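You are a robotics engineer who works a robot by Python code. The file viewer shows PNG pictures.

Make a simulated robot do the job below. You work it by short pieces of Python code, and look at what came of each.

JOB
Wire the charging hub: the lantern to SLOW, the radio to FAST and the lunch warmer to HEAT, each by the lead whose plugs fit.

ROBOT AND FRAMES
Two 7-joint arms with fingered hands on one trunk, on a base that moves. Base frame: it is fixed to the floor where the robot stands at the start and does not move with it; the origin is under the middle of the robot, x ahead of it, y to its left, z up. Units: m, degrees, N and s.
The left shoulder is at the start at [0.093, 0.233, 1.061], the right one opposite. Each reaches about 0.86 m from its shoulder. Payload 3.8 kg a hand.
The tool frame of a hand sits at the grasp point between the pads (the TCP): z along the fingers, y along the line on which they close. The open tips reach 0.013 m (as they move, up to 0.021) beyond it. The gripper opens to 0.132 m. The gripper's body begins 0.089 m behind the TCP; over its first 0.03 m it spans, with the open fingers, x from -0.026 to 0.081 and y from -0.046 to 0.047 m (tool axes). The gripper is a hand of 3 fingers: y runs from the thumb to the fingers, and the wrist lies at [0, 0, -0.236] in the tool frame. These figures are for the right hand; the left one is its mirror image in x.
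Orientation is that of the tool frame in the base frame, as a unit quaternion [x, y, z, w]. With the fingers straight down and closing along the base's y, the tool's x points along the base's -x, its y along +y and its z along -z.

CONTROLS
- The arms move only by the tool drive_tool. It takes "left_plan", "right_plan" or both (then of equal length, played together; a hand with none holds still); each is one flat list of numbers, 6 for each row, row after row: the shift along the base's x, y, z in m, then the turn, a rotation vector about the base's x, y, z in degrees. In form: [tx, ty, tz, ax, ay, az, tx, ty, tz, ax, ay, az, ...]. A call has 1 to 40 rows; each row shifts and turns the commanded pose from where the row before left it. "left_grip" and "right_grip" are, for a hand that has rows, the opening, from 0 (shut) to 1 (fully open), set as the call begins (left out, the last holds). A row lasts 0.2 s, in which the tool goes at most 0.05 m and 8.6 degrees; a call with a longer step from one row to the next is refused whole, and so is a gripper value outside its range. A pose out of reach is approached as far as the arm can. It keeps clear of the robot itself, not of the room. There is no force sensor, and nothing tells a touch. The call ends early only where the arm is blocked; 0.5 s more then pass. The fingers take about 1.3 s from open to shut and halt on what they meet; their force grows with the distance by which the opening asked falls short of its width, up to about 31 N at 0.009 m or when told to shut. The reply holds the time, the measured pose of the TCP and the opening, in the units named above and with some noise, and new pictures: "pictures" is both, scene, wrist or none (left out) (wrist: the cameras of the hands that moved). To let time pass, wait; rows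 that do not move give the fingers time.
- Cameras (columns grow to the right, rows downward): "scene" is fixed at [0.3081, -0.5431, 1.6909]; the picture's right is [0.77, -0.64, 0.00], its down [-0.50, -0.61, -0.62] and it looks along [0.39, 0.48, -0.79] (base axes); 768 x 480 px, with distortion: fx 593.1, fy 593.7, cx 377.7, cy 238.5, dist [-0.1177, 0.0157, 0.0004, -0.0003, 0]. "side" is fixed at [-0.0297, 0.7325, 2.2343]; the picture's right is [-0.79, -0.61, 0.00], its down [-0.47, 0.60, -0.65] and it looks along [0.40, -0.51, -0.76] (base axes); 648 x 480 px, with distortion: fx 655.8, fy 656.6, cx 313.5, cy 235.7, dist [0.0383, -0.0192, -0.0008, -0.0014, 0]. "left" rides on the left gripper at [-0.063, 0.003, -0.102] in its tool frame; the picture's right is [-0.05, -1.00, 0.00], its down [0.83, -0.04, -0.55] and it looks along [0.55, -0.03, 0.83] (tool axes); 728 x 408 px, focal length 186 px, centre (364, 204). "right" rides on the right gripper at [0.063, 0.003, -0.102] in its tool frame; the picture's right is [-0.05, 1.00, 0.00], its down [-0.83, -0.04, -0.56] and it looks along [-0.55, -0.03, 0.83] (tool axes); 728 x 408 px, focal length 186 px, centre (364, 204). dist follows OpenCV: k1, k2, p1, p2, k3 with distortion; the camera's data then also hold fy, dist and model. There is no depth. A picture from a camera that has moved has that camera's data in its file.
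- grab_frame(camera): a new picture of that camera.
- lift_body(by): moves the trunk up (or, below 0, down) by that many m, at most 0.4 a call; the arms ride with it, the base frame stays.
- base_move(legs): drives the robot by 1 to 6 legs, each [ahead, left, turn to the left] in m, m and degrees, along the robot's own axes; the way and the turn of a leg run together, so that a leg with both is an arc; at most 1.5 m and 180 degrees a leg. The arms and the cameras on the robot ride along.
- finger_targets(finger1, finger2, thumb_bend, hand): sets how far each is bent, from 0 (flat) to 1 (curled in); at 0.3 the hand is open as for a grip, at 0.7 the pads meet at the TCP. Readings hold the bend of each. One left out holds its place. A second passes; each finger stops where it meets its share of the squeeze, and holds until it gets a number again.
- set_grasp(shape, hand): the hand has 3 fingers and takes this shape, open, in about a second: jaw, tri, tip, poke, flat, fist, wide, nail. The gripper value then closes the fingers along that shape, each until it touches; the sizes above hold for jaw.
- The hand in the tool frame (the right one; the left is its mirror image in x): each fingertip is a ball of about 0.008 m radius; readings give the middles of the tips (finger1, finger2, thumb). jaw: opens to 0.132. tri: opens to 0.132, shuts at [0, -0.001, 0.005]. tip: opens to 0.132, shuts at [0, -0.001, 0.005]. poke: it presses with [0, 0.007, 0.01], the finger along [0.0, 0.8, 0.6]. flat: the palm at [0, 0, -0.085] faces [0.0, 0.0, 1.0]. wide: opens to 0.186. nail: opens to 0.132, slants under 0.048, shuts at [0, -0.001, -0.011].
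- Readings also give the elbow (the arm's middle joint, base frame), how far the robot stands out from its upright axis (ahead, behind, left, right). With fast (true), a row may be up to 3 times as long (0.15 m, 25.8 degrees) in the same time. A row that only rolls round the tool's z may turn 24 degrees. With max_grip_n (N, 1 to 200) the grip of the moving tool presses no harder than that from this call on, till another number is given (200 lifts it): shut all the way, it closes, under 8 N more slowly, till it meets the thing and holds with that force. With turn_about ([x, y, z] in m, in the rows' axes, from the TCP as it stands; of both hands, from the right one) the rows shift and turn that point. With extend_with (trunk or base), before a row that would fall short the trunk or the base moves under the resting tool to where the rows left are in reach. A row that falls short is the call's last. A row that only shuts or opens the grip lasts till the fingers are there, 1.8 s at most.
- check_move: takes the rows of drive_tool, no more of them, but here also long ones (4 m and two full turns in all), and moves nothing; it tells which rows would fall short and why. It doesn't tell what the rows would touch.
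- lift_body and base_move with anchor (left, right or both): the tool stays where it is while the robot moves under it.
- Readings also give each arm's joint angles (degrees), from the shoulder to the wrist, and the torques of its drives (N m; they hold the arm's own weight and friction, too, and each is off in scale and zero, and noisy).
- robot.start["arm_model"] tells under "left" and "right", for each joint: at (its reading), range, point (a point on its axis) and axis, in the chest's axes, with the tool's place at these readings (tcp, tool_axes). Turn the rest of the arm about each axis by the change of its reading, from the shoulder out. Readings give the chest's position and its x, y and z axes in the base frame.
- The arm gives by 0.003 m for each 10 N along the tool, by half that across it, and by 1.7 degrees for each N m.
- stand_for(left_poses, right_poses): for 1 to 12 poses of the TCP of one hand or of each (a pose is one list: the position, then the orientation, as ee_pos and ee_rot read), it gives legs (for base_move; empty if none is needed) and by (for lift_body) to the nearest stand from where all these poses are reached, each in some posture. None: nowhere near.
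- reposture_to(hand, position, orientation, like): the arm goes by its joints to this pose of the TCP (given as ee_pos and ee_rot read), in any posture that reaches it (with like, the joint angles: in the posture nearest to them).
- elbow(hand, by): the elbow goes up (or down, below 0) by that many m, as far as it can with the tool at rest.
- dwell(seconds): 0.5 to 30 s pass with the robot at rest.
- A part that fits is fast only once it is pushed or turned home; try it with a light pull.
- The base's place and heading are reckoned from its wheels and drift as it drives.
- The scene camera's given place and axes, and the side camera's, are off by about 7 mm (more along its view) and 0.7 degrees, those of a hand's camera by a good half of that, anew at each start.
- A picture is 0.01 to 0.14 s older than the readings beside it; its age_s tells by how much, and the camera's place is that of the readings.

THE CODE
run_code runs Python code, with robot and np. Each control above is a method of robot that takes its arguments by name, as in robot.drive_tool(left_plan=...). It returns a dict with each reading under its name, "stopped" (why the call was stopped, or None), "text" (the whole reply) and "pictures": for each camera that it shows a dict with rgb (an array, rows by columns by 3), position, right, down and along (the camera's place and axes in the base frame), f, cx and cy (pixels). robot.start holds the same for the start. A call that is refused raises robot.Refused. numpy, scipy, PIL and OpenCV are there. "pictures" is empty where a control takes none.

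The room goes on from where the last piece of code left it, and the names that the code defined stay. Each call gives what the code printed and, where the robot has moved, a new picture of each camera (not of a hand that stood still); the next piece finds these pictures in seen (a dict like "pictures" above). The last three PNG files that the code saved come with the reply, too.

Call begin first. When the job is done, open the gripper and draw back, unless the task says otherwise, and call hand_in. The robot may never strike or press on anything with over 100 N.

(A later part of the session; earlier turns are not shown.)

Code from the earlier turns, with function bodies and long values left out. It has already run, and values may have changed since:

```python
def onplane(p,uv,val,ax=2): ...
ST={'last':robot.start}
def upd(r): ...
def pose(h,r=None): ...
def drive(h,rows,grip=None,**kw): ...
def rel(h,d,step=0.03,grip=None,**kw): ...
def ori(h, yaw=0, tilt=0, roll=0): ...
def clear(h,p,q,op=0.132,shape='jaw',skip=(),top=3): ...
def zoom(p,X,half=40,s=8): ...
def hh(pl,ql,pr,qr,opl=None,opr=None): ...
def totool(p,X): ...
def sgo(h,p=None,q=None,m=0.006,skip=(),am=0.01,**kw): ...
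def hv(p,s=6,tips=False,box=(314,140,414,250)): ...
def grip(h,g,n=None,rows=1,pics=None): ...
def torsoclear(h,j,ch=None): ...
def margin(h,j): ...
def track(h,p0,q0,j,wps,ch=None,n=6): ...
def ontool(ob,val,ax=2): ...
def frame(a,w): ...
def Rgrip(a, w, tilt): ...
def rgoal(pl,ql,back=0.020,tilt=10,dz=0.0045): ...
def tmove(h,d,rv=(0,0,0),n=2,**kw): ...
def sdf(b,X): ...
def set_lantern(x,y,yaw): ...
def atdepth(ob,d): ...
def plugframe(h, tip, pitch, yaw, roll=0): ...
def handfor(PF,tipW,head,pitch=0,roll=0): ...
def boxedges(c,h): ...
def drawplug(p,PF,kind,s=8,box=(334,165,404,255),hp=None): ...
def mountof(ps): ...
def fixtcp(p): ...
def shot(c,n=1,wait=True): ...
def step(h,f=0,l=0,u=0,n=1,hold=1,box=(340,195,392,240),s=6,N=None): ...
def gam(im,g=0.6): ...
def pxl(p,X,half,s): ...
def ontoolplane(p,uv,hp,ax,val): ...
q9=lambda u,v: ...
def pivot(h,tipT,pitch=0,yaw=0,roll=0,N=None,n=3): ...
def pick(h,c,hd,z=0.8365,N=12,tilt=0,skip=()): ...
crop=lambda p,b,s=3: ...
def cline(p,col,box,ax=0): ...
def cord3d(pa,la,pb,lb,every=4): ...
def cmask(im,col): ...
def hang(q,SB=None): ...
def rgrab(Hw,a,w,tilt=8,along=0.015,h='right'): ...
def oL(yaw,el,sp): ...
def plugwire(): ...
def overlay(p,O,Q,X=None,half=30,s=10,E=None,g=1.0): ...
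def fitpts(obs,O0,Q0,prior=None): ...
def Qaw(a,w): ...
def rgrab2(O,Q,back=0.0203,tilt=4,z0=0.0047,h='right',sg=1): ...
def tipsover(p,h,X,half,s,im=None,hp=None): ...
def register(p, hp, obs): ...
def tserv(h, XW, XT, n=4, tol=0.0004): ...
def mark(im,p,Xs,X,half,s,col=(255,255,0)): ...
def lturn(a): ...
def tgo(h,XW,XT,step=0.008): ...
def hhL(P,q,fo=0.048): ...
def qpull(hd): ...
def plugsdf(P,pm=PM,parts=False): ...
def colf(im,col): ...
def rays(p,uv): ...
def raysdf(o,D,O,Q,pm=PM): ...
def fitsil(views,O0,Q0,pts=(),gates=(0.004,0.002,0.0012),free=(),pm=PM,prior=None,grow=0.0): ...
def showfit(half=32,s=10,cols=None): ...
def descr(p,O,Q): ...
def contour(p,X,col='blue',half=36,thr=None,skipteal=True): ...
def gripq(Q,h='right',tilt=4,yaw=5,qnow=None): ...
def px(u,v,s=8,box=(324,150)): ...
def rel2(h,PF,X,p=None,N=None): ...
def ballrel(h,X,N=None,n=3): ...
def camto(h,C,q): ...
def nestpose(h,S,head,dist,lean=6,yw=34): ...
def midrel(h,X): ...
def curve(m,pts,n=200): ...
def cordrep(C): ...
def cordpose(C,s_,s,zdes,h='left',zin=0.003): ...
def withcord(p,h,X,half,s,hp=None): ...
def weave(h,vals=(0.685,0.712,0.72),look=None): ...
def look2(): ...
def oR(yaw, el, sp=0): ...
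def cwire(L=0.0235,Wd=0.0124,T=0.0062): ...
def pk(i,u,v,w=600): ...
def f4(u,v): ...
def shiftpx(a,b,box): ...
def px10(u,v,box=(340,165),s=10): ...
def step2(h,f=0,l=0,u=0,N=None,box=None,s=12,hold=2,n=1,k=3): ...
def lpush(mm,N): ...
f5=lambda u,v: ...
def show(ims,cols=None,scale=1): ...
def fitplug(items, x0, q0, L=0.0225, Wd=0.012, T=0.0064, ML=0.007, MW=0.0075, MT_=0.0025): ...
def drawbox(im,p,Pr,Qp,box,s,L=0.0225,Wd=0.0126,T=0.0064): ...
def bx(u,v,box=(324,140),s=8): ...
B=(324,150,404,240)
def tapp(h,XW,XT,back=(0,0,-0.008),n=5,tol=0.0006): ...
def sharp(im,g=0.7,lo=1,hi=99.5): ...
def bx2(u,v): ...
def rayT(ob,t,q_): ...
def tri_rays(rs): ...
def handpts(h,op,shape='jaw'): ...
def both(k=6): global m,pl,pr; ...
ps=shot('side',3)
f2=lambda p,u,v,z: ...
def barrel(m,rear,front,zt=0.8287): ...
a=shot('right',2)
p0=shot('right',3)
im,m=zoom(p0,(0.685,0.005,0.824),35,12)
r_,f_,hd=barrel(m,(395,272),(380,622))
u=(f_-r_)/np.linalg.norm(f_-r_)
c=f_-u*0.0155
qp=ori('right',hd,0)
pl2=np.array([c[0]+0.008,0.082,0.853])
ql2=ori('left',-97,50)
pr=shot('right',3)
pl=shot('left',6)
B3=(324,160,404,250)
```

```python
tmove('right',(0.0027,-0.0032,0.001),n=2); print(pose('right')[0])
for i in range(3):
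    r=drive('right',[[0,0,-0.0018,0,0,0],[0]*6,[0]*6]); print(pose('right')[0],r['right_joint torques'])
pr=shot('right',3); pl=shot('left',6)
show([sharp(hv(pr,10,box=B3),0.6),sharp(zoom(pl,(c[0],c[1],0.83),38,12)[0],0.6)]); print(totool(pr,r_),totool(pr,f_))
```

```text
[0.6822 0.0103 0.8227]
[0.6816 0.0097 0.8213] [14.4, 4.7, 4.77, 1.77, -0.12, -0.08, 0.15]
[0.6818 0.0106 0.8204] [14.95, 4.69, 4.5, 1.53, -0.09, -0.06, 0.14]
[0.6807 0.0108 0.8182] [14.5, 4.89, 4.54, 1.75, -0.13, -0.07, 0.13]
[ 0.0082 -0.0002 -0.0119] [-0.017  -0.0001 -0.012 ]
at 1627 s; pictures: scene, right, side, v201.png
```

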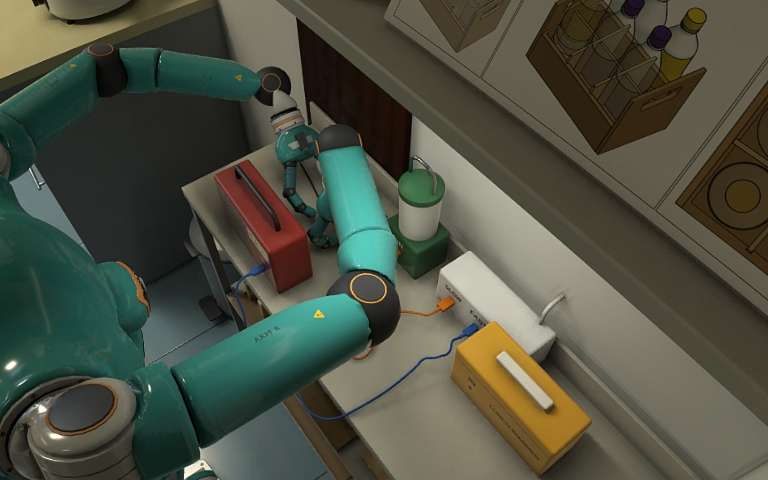

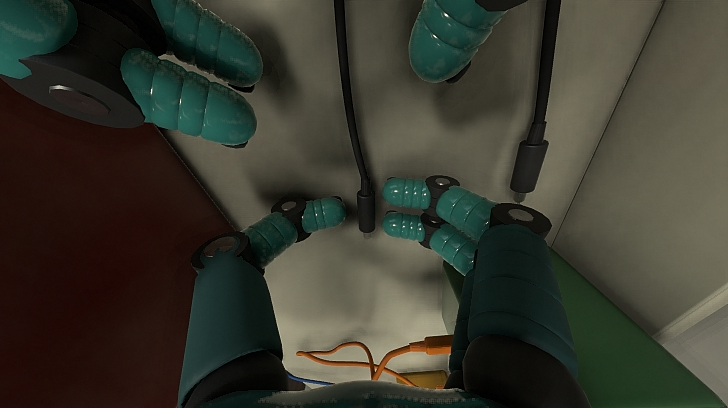

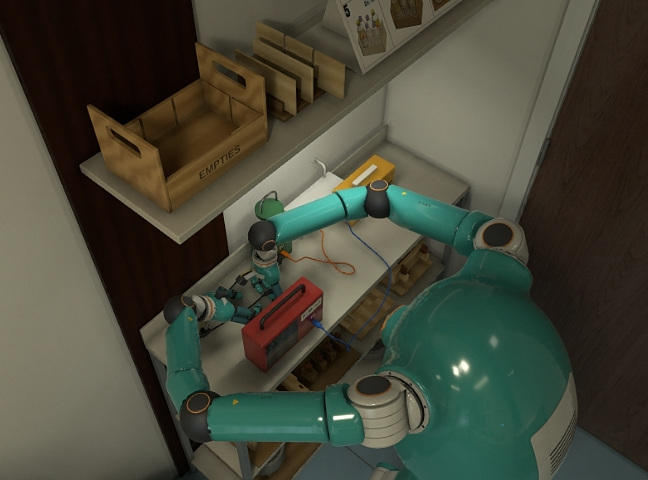

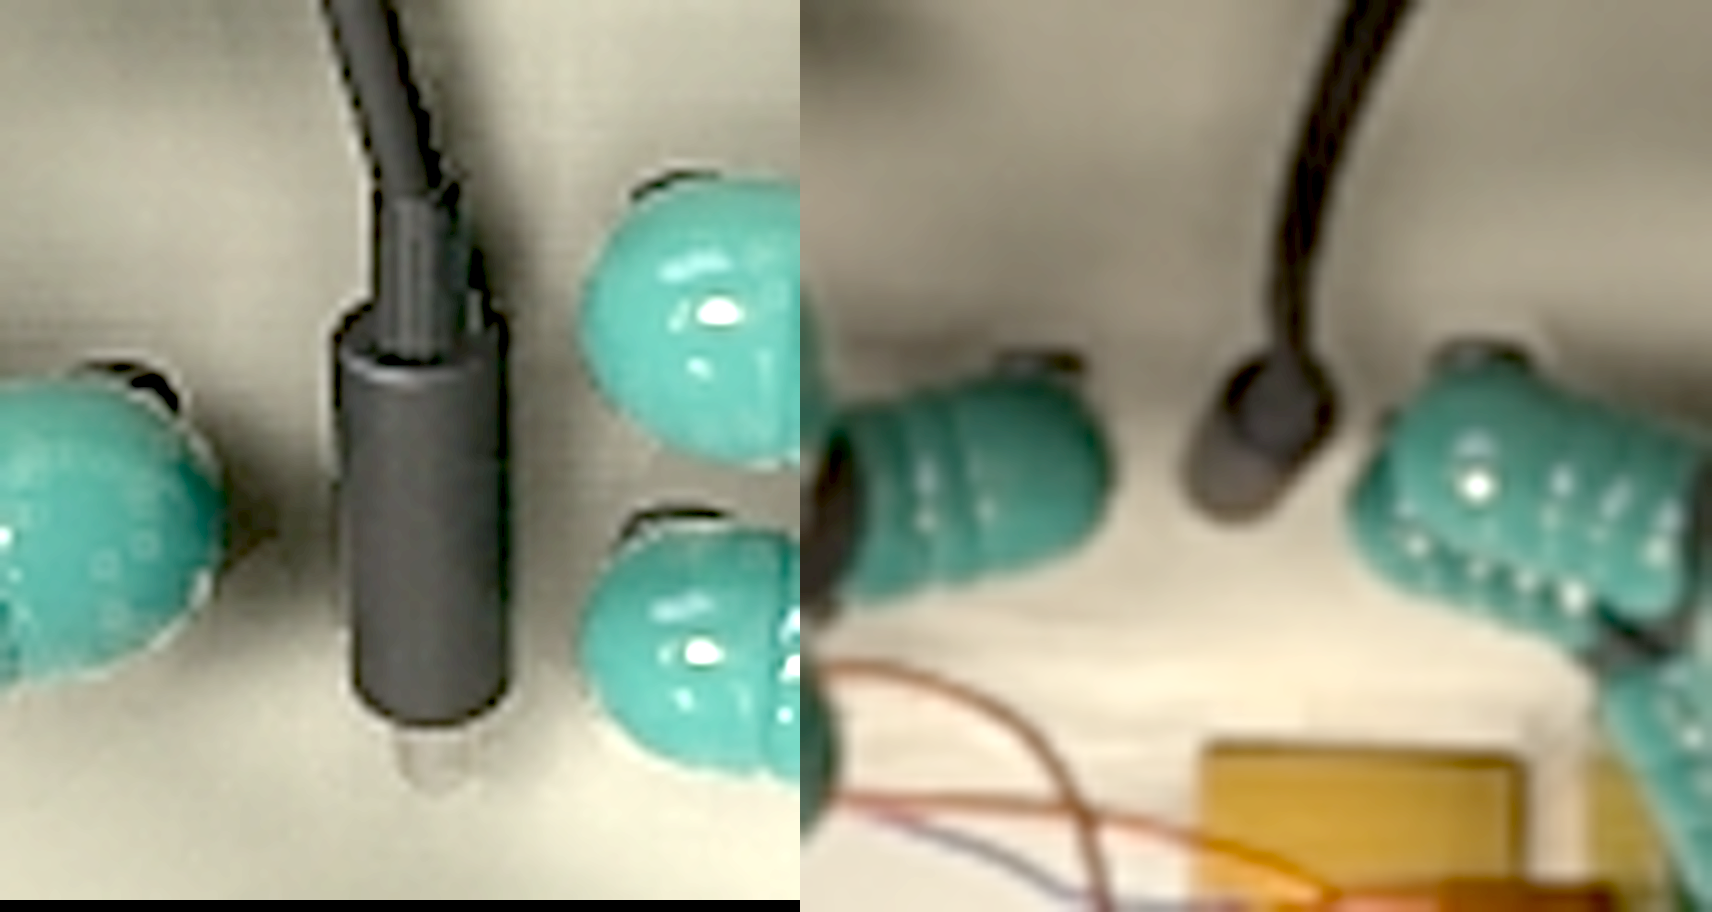

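```python
r=drive('right',[[0,-0.0005,-0.0015,0,0,0],[0]*6,[0]*6]); print(pose('right')[0],r['right_joint torques'])
grip('right',0,5); a=shot('right',3); la_=shot('left',5); print(pose('right')[0],ST['last']['right_joint torques'])
rel('right',(0,0,0.022),step=0.0055); upd(robot.dwell(seconds=1.0)); b=shot('right',3); lb_=shot('left',5); print(ST['last']['right_fingertips'],ST['last']['right_opening'])
show([sharp(hv(a,10,box=B3),0.6),sharp(hv(b,10,box=B3),0.6)]); show([sharp(zoom(la_,(c[0],c[1],0.83),30,14)[0],0.6),sharp(zoom(lb_,(c[0],c[1],0.85),30,14)[0],0.6)])
```

```text
[0.6806 0.0103 0.817 ] [13.58, 4.08, 4.26, 1.69, -0.08, -0.11, 0.11]
grip 0.0065 [[0.012, 0.0105, -0.0107], [-0.0118, 0.0093, -0.0111], [0.0003, -0.0124, -0.0135]] [0.74, 0.74, 0.89]
[0.6805 0.0103 0.8169] [14.22, 5.26, 4.28, 1.4, -0.22, -0.1, 0.15]
[[0.012, 0.0105, -0.0107], [-0.0118, 0.0093, -0.0111], [0.0, -0.013, -0.0121]] 0.0063
at 1634 s; pictures: scene, right, side, v202.png, v203.png
```

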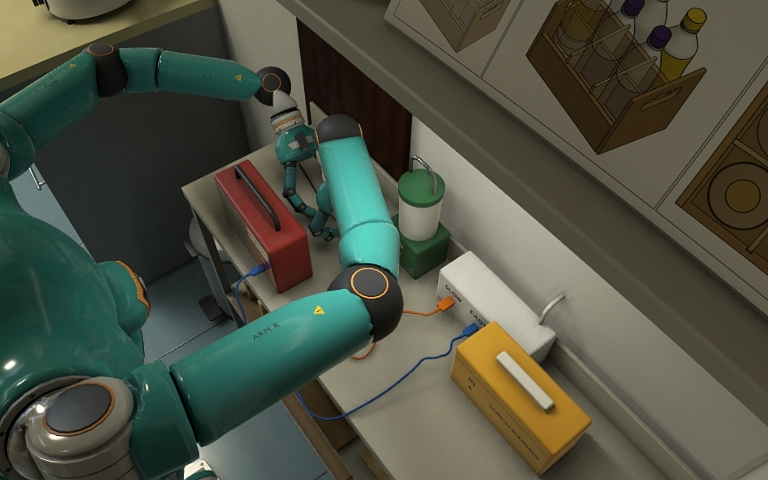

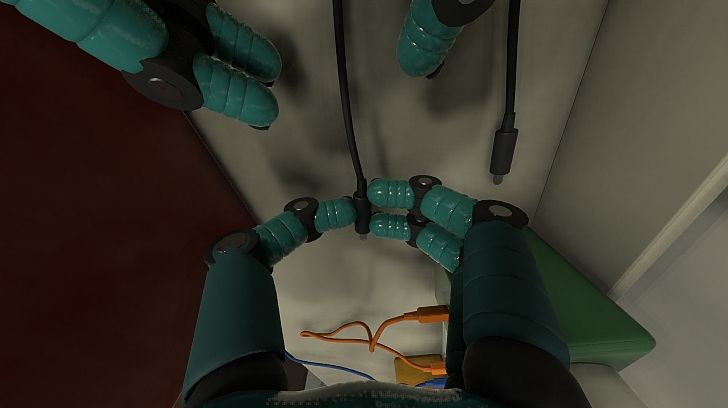

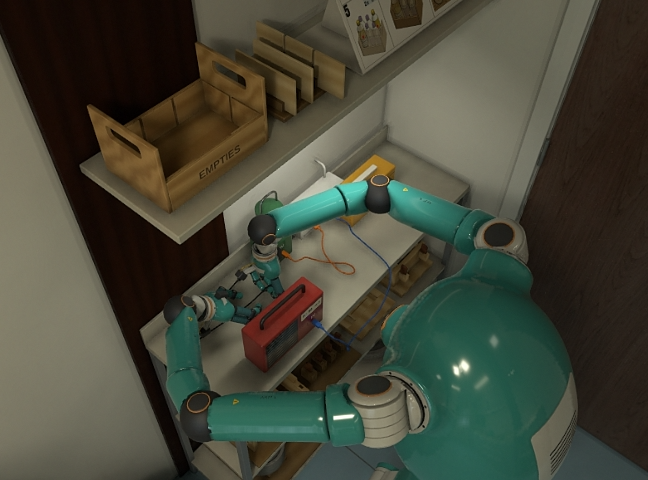

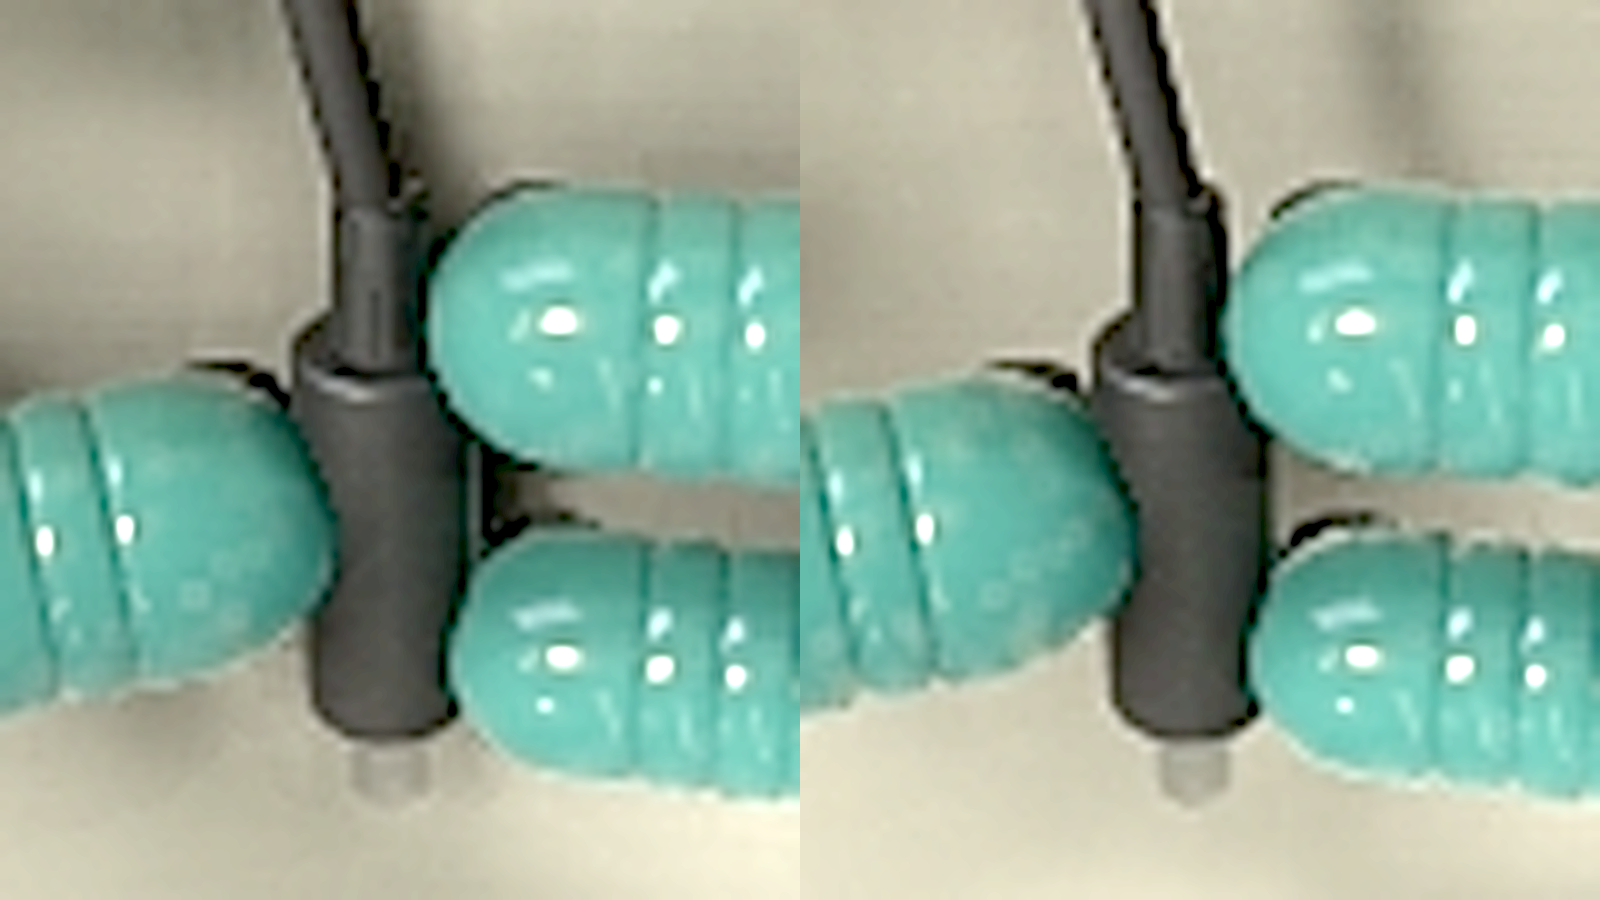

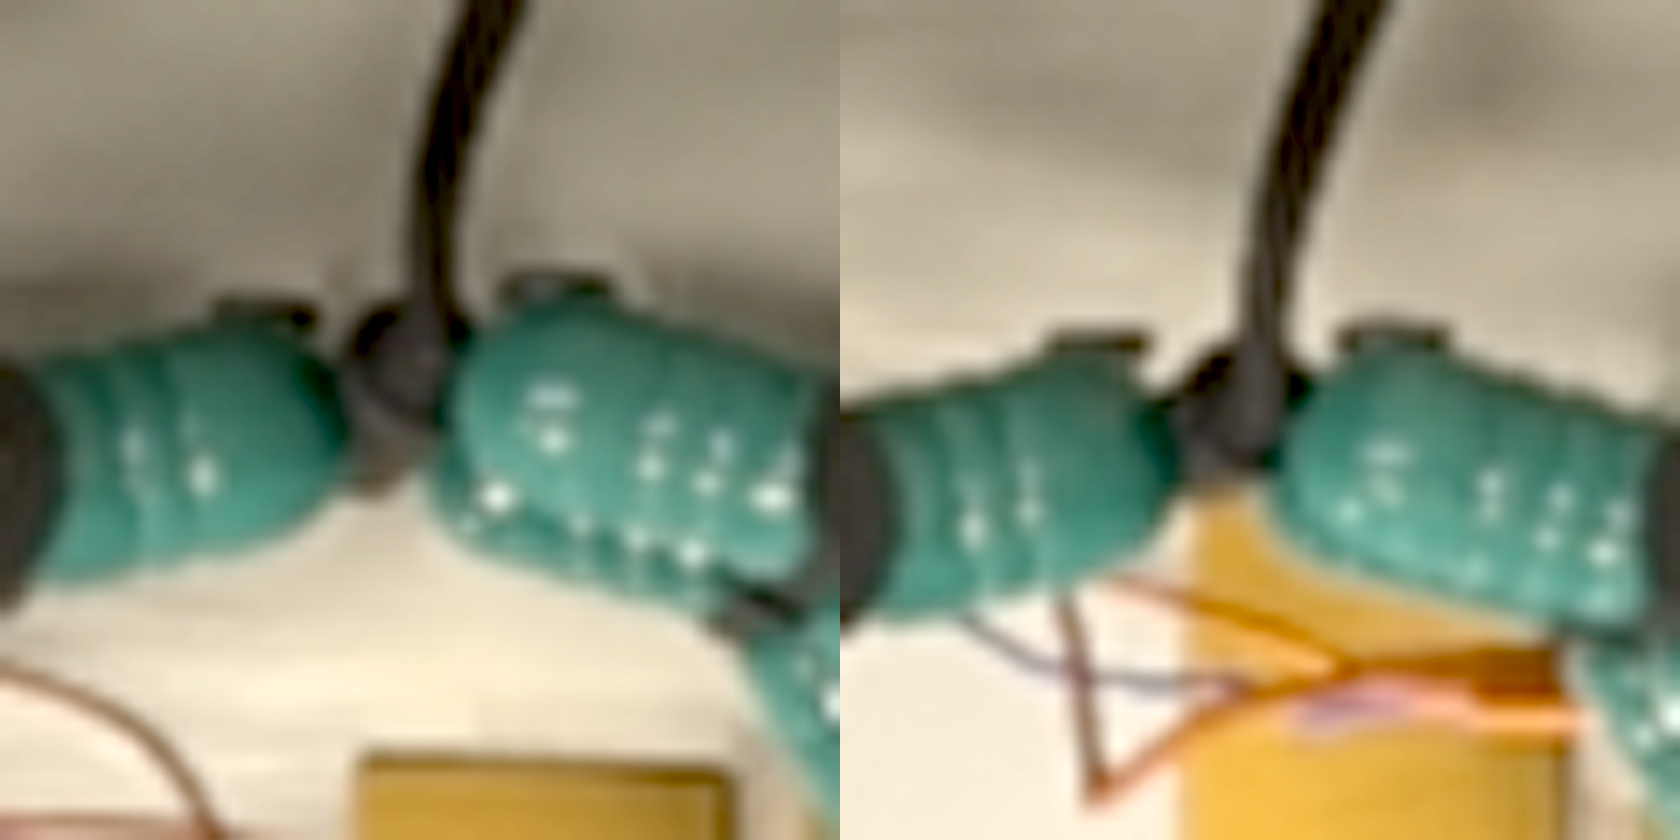

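```python
pB0=b
rel('right',(0,0,-0.014),step=0.005)
ims=[]
for n_ in (5,8,12):
    grip('right',0,n_); upd(robot.dwell(seconds=4)); p=shot('right',3); ims.append(sharp(hv(p,10,box=(344,170,390,250)),0.6)); print(ST['last']['right_fingertips'],ST['last']['right_opening'])
lb_=shot('left',5)
show([sharp(hv(b,10,box=(344,170,390,250)),0.6)]+ims); show(sharp(zoom(lb_,(c[0],c[1],0.835),30,14)[0],0.6))
```

```text
grip 0.0063 [[0.012, 0.0105, -0.0107], [-0.0118, 0.0093, -0.0111], [0.0, -0.013, -0.0121]] [0.74, 0.74, 0.89]
[[0.012, 0.0105, -0.0107], [-0.0118, 0.0093, -0.0111], [0.0, -0.013, -0.0121]] 0.0063
grip 0.0043 [[0.0125, 0.0091, -0.0112], [-0.0119, 0.0093, -0.0115], [0.0, -0.0131, -0.0117]] [0.74, 0.74, 0.58]
[[0.0125, 0.0091, -0.0112], [-0.0129, 0.0098, -0.0105], [-0.0001, -0.0133, -0.0121]] 0.0036
grip 0.0037 [[0.0125, 0.0091, -0.0112], [-0.0121, 0.0088, -0.0111], [0.0004, -0.0121, -0.0123]] [0.74, 0.74, 0.89]
[[0.0125, 0.0091, -0.0112], [-0.0121, 0.0088, -0.0111], [0.0004, -0.0121, -0.0123]] 0.0037
at 1652 s; pictures: scene, right, side, v204.png, v205.png
```

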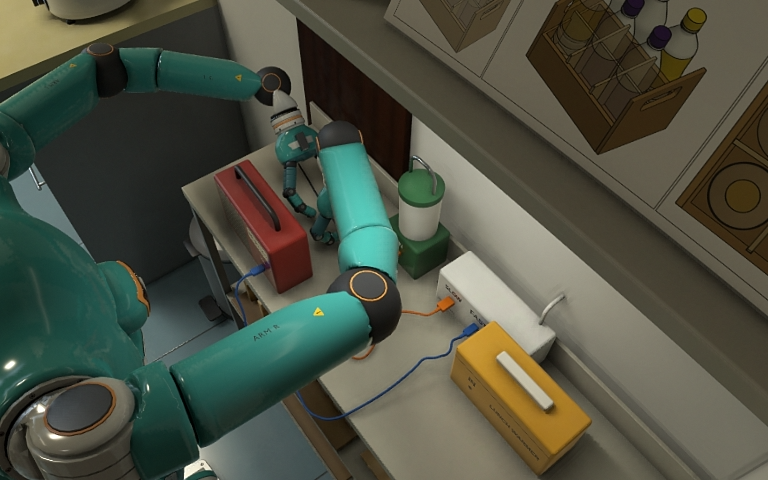

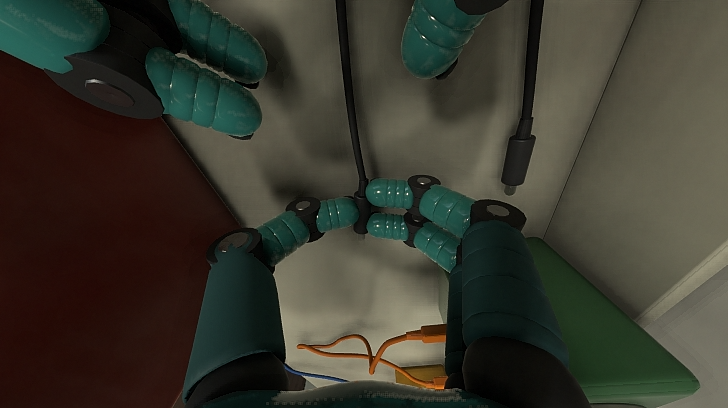

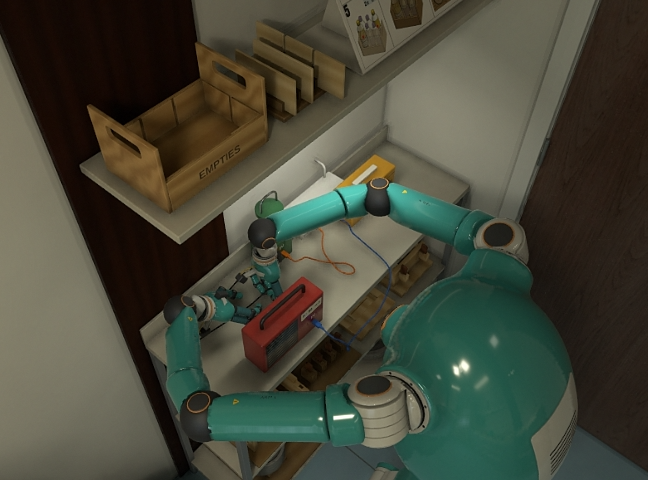

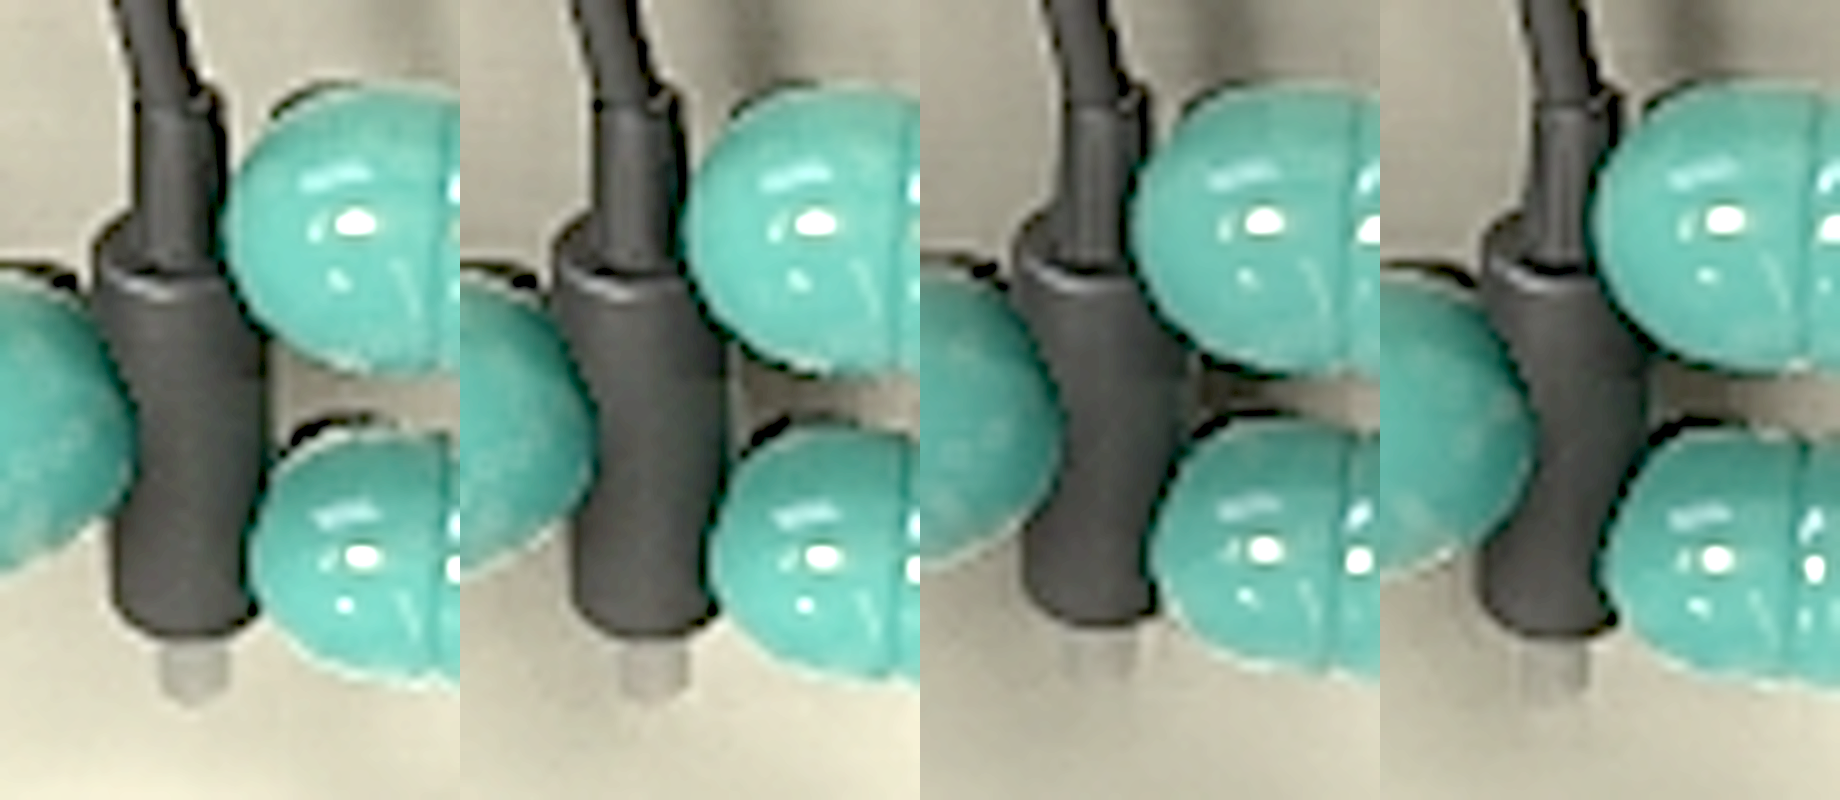

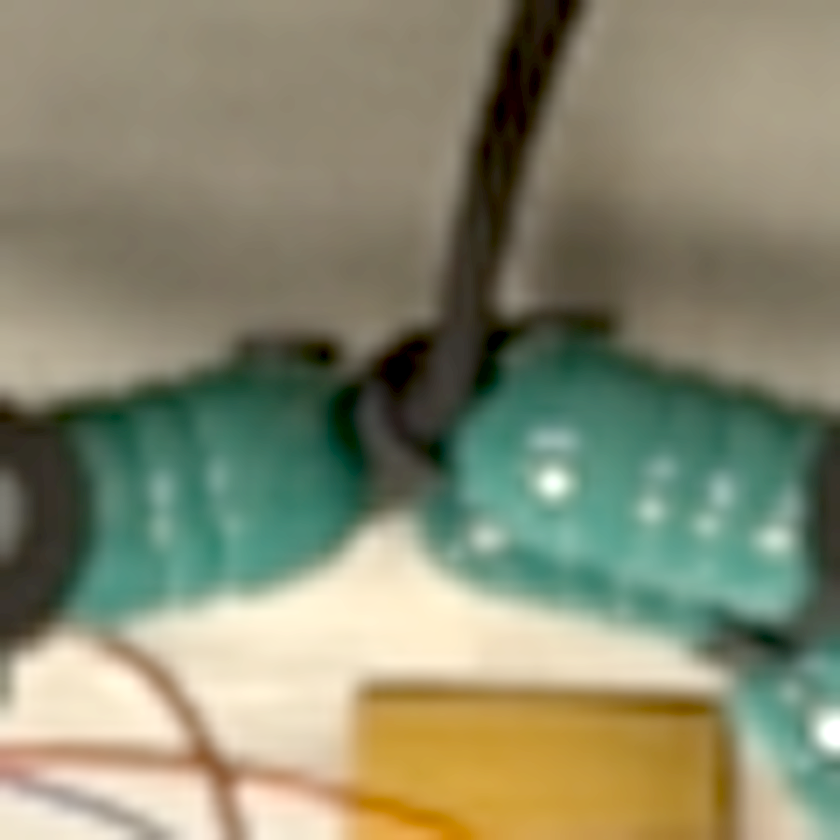

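```python
sgo('left',(0.69,0.16,0.96),ori('left',-92,50),step=0.02); sgo('left',(0.68,0.24,1.05),ori('left',-90,35))
rel('right',(0,0,0.05),step=0.008)
sgo('right',(0.655,-0.07,0.90),ori('right',-95,0),step=0.015)
sgo('right',(0.615,-0.17,0.905),ori('right',-75,0),step=0.015); a=shot('right',2)
sgo('right',(0.585,-0.27,0.90),ori('right',-50,0),step=0.015); b=shot('right',2)
ps=shot('side',3)
show([sharp(hv(a,8,box=(344,170,390,250)),0.6),sharp(hv(b,8,box=(344,170,390,250)),0.6),sharp(zoom(ps,(0.66,-0.08,0.83),95,4)[0],0.8)]); print(ST['last']['right_opening'])
```

```text
goto err left [0.0008 0.0031 0.0001] 0.08081067770261532
Traceback (most recent call last):
  File "code370", line 3, in <module>
    sgo('right',(0.655,-0.07,0.90),ori('right',-95,0),step=0.015)
    ~~~^^^^^^^^^^^^^^^^^^^^^^^^^^^^^^^^^^^^^^^^^^^^^^^^^^^^^^^^^^
  File "code38", line 7, in sgo
    if c[0]<m: raise Exception('too close %s'%(c,))
               ^^^^^^^^^^^^^^^^^^^^^^^^^^^^^^^^^^^^
Exception: too close (0.0051, 'ltop')
at 1657 s; pictures: scene, right, left, side
```

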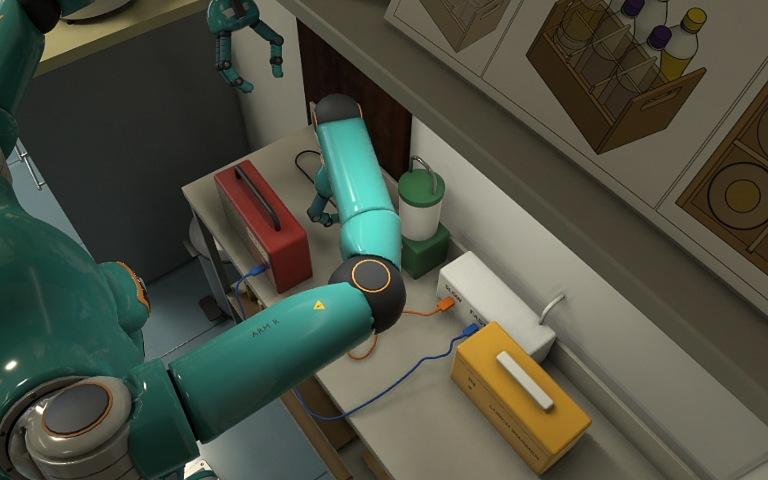

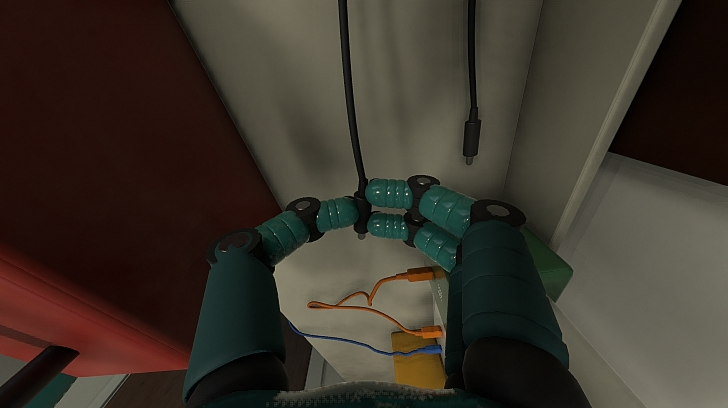

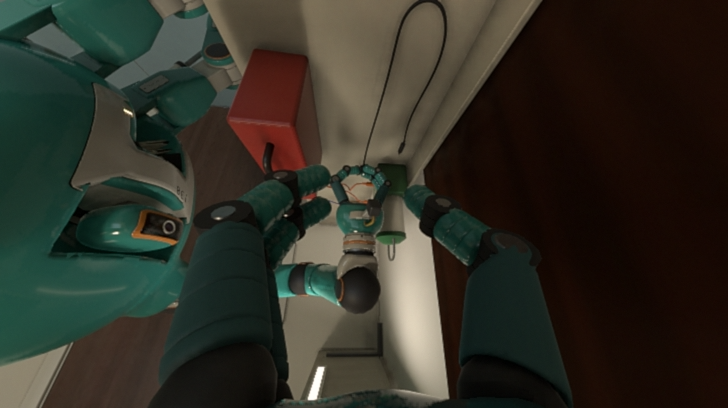

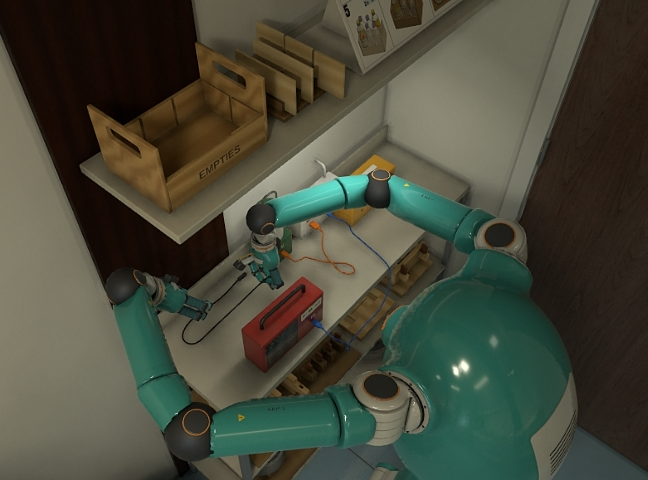

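```python
import inspect
ps=shot('scene',2); pd=shot('side',2); pr=shot('right',2); pl=shot('left',1)
print(pose('right'),ST['last']['right_opening'],ST['last']['right_joint angles'])
show([ps['rgb'],pd['rgb']],scale=1.4)
show([pr['rgb'],pl['rgb']],scale=1.3)
```

```text
(array([0.6832, 0.0101, 0.8748]), Rotation.from_matrix(array([[ 0.2207,  0.9753, -0.0041],
                            [ 0.9753, -0.2207,  0.0019],
                            [ 0.0009, -0.0044, -1.    ]]))) 0.0037 [101.0, 28.6, -66.8, 73.4, 82.4, -93.1, 78.1]
at 1659 s; pictures: scene, side, v206.png, v207.png
```

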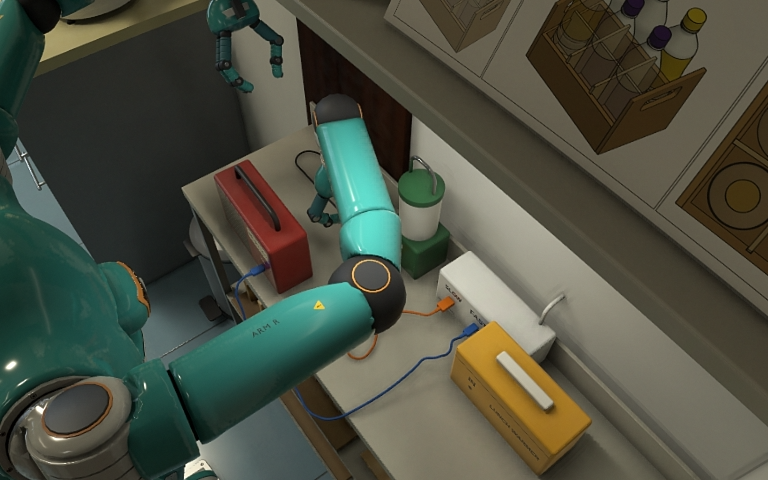

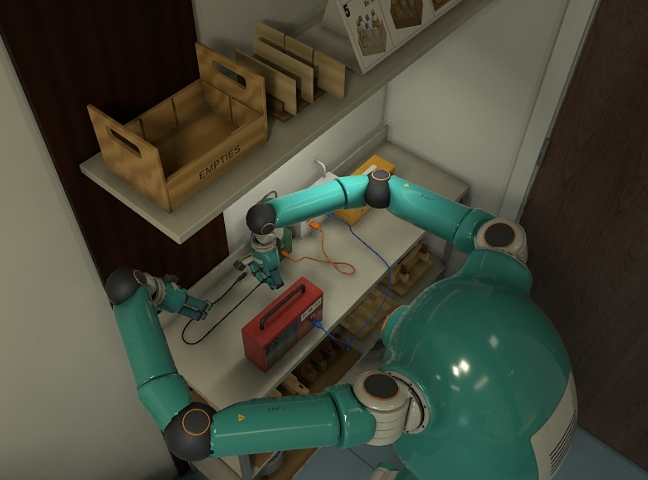

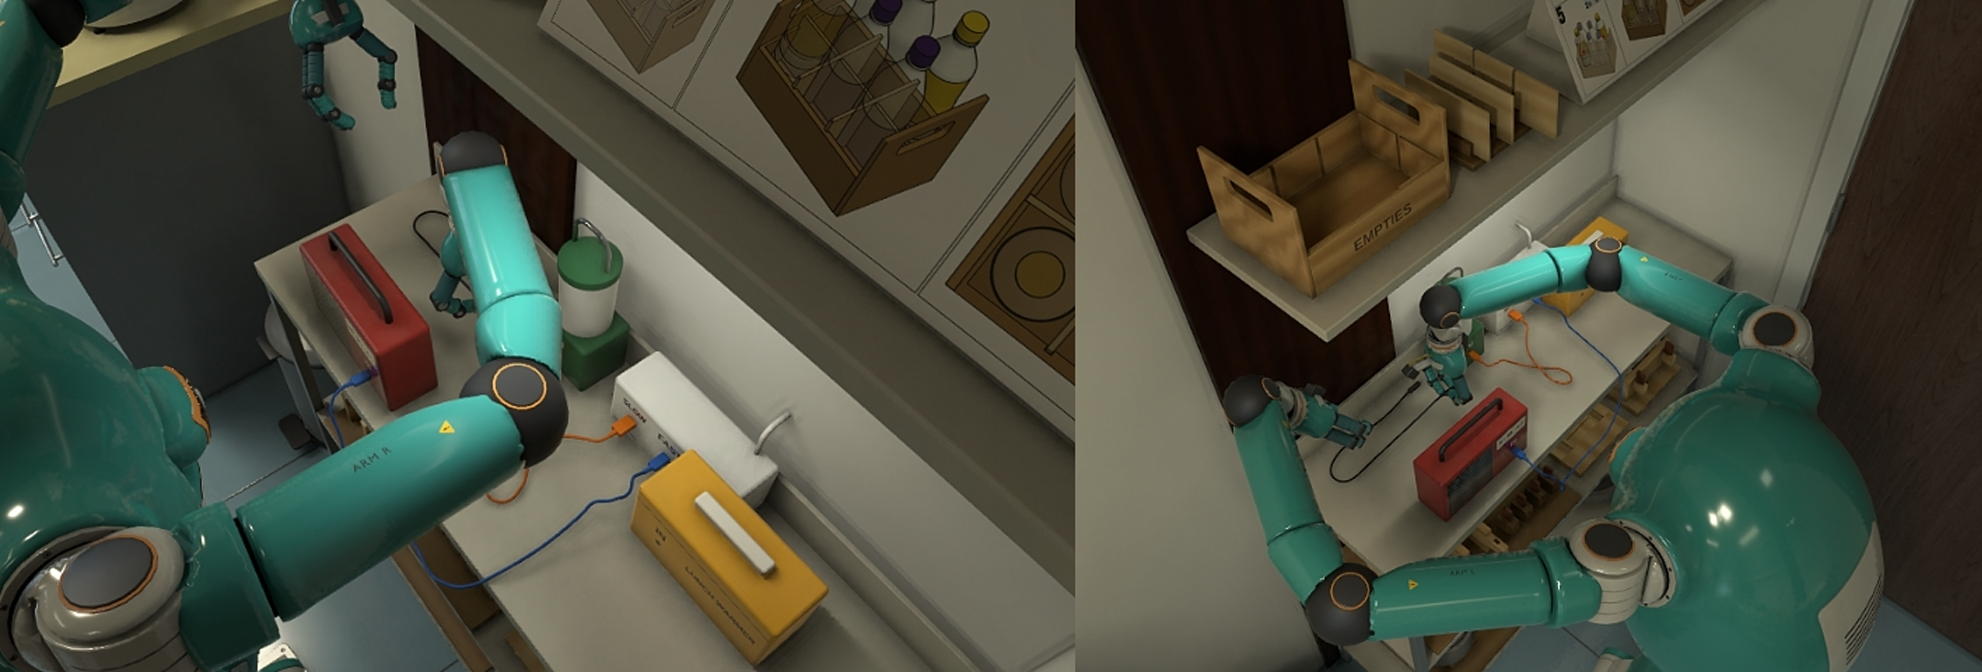

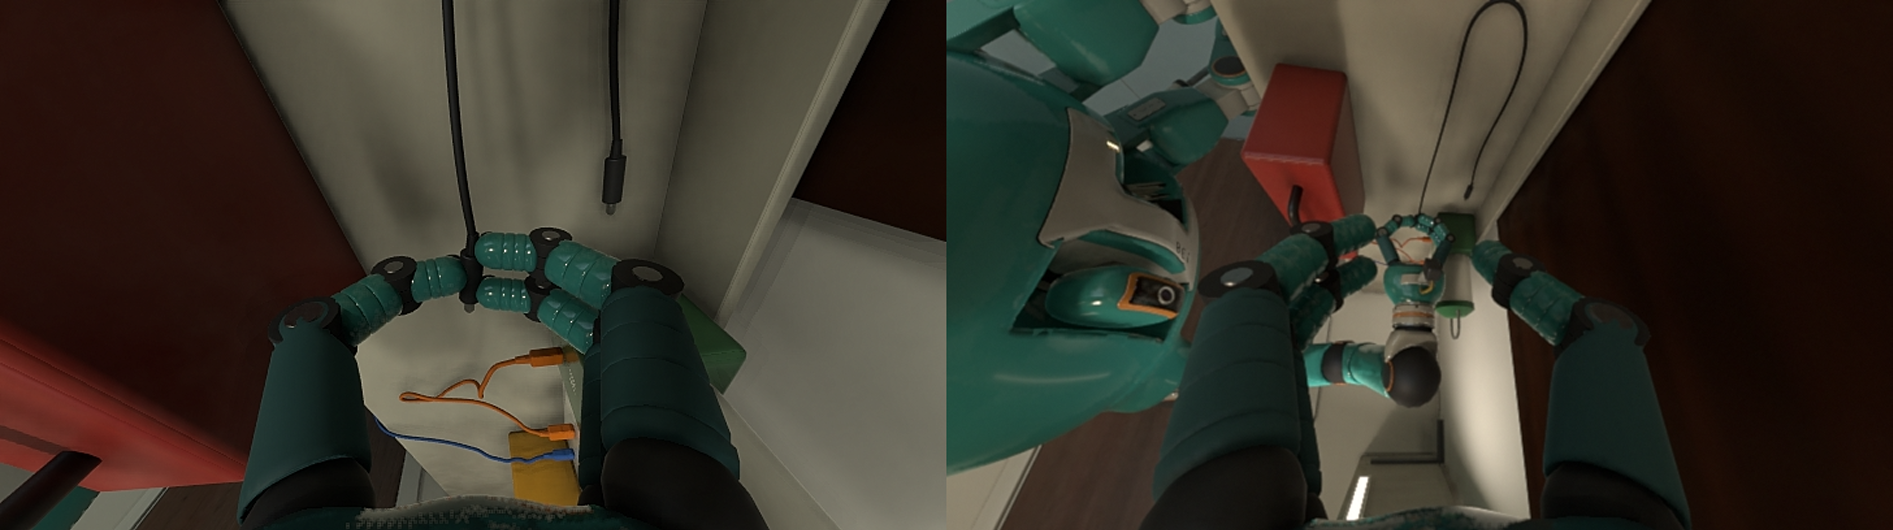

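```python
for x in (0.645,0.65,0.655,0.66,0.665):
    for yw in (-102,-95,-85):
        print(x,yw,[clear('right',(x,y,0.90),ori('right',yw,0),0.004,'nail',skip=('table',),top=1) for y in (-0.02,-0.05,-0.08,-0.12)])
```

```text
0.645 -102 [[(-0.0132, 'radio')], [(0.0005, 'radio')], [(0.0144, 'ltop')], [(0.0148, 'ltop')]]
0.645 -95 [[(-0.0136, 'radio')], [(0.007, 'radio')], [(0.0141, 'ltop')], [(0.0135, 'ltop')]]
0.645 -85 [[(-0.0129, 'radio')], [(0.0163, 'radio')], [(0.013, 'ltop')], [(0.0142, 'ltop')]]
0.65 -102 [[(-0.0082, 'radio')], [(0.0015, 'radio')], [(0.0096, 'ltop')], [(0.01, 'ltop')]]
0.65 -95 [[(-0.0086, 'radio')], [(0.0074, 'radio')], [(0.0091, 'ltop')], [(0.0086, 'ltop')]]
0.65 -85 [[(-0.0079, 'radio')], [(0.0166, 'radio')], [(0.0081, 'ltop')], [(0.0092, 'ltop')]]
0.655 -102 [[(-0.0032, 'radio')], [(0.0041, 'radio')], [(0.0049, 'ltop')], [(0.0054, 'ltop')]]
0.655 -95 [[(-0.0037, 'radio')], [(0.0091, 'radio')], [(0.0041, 'ltop')], [(0.0037, 'ltop')]]
0.655 -85 [[(-0.0029, 'radio')], [(0.0163, 'ltop')], [(0.0032, 'ltop')], [(0.0042, 'ltop')]]
0.66 -102 [[(0.0018, 'radio')], [(0.0075, 'ltop')], [(0.0003, 'ltop')], [(0.0007, 'ltop')]]
0.66 -95 [[(0.0013, 'radio')], [(0.0085, 'ltop')], [(-0.0009, 'ltop')], [(-0.0011, 'ltop')]]
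0.66 -85 [[(0.002, 'radio')], [(0.0124, 'ltop')], [(-0.0017, 'ltop')], [(-0.0008, 'ltop')]]
0.665 -102 [[(0.0068, 'radio')], [(0.0031, 'ltop')], [(-0.0043, 'ltop')], [(-0.0038, 'ltop')]]
0.665 -95 [[(0.0063, 'radio')], [(0.0043, 'ltop')], [(-0.0059, 'ltop')], [(-0.0059, 'ltop')]]
0.665 -85 [[(0.007, 'radio')], [(0.0087, 'ltop')], [(-0.0065, 'ltop')], [(-0.0057, 'ltop')]]
at 1659 s; pictures: none, as the robot has not moved
```

```python
wps=[((0.675,-0.018,0.885),-92),((0.662,-0.04,0.895),-80),((0.645,-0.06,0.90),-78),((0.63,-0.10,0.905),-78)]
for p,yw in wps: print(clear('right',p,ori('right',yw,0),0.004,'nail',skip=('table',),top=2))
for p,yw in wps: sgo('right',p,ori('right',yw,0),step=0.012,astep=4)
pr=shot('right',2); pd=shot('side',1); print(ST['last']['right_opening'])
show([pr['rgb'],pd['rgb']],scale=1.4)
```

```text
[(0.013, 'lbase'), (0.0162, 'radio')]
[(0.0162, 'lbase'), (0.0164, 'radio')]
[(0.0222, 'ltop'), (0.03, 'lbase')]
[(0.0265, 'ltop'), (0.0426, 'lbase')]
goto err right [-0.0038 -0.0007 -0.0011] 0.23574056337419175
0.0037
at 1666 s; pictures: scene, right, side, v208.png
```

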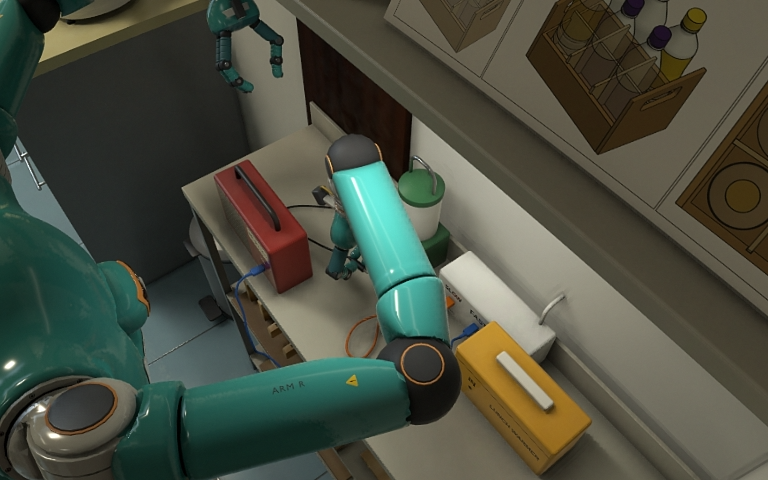

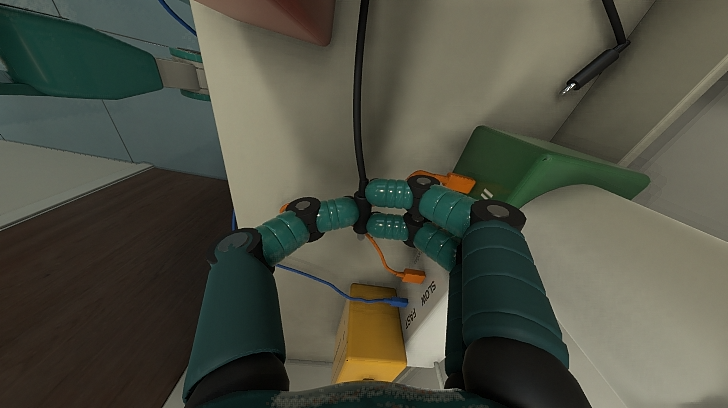

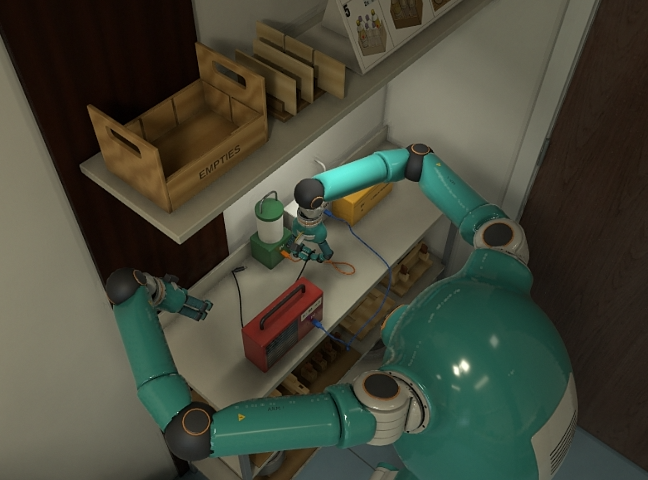

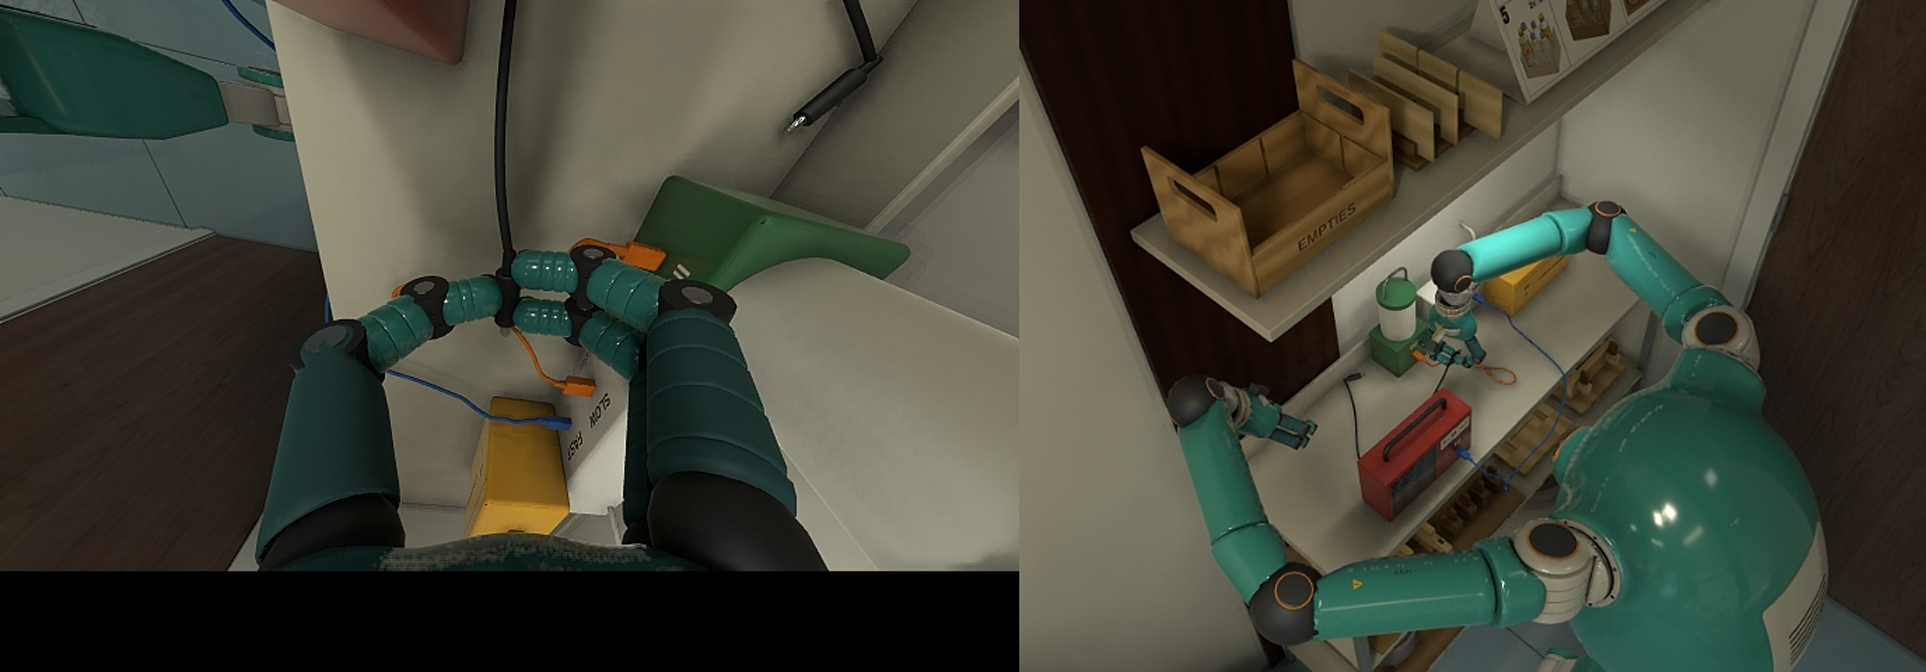

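```python
wps=[((0.61,-0.17,0.905),-78),((0.575,-0.26,0.905),-75)]
for p,yw in wps: print(clear('right',p,ori('right',yw,0),0.004,'nail',skip=('table',),top=2))
for p,yw in wps: sgo('right',p,ori('right',yw,0),step=0.012,astep=4)
pr=shot('right',2); pd=shot('side',1); print(ST['last']['right_opening'],ST['last']['right_joint angles'])
show([zoom(pd,(0.66,-0.1,0.83),110,5)[0]])
```

```text
[(0.0609, 'lbase'), (0.0619, 'hub')]
[(0.0471, 'warmer'), (0.0885, 'hub')]
0.0037 [83.1, 79.5, -57.3, 118.8, 91.9, -89.5, 44.5]
at 1671 s; pictures: scene, right, side, v209.png
```

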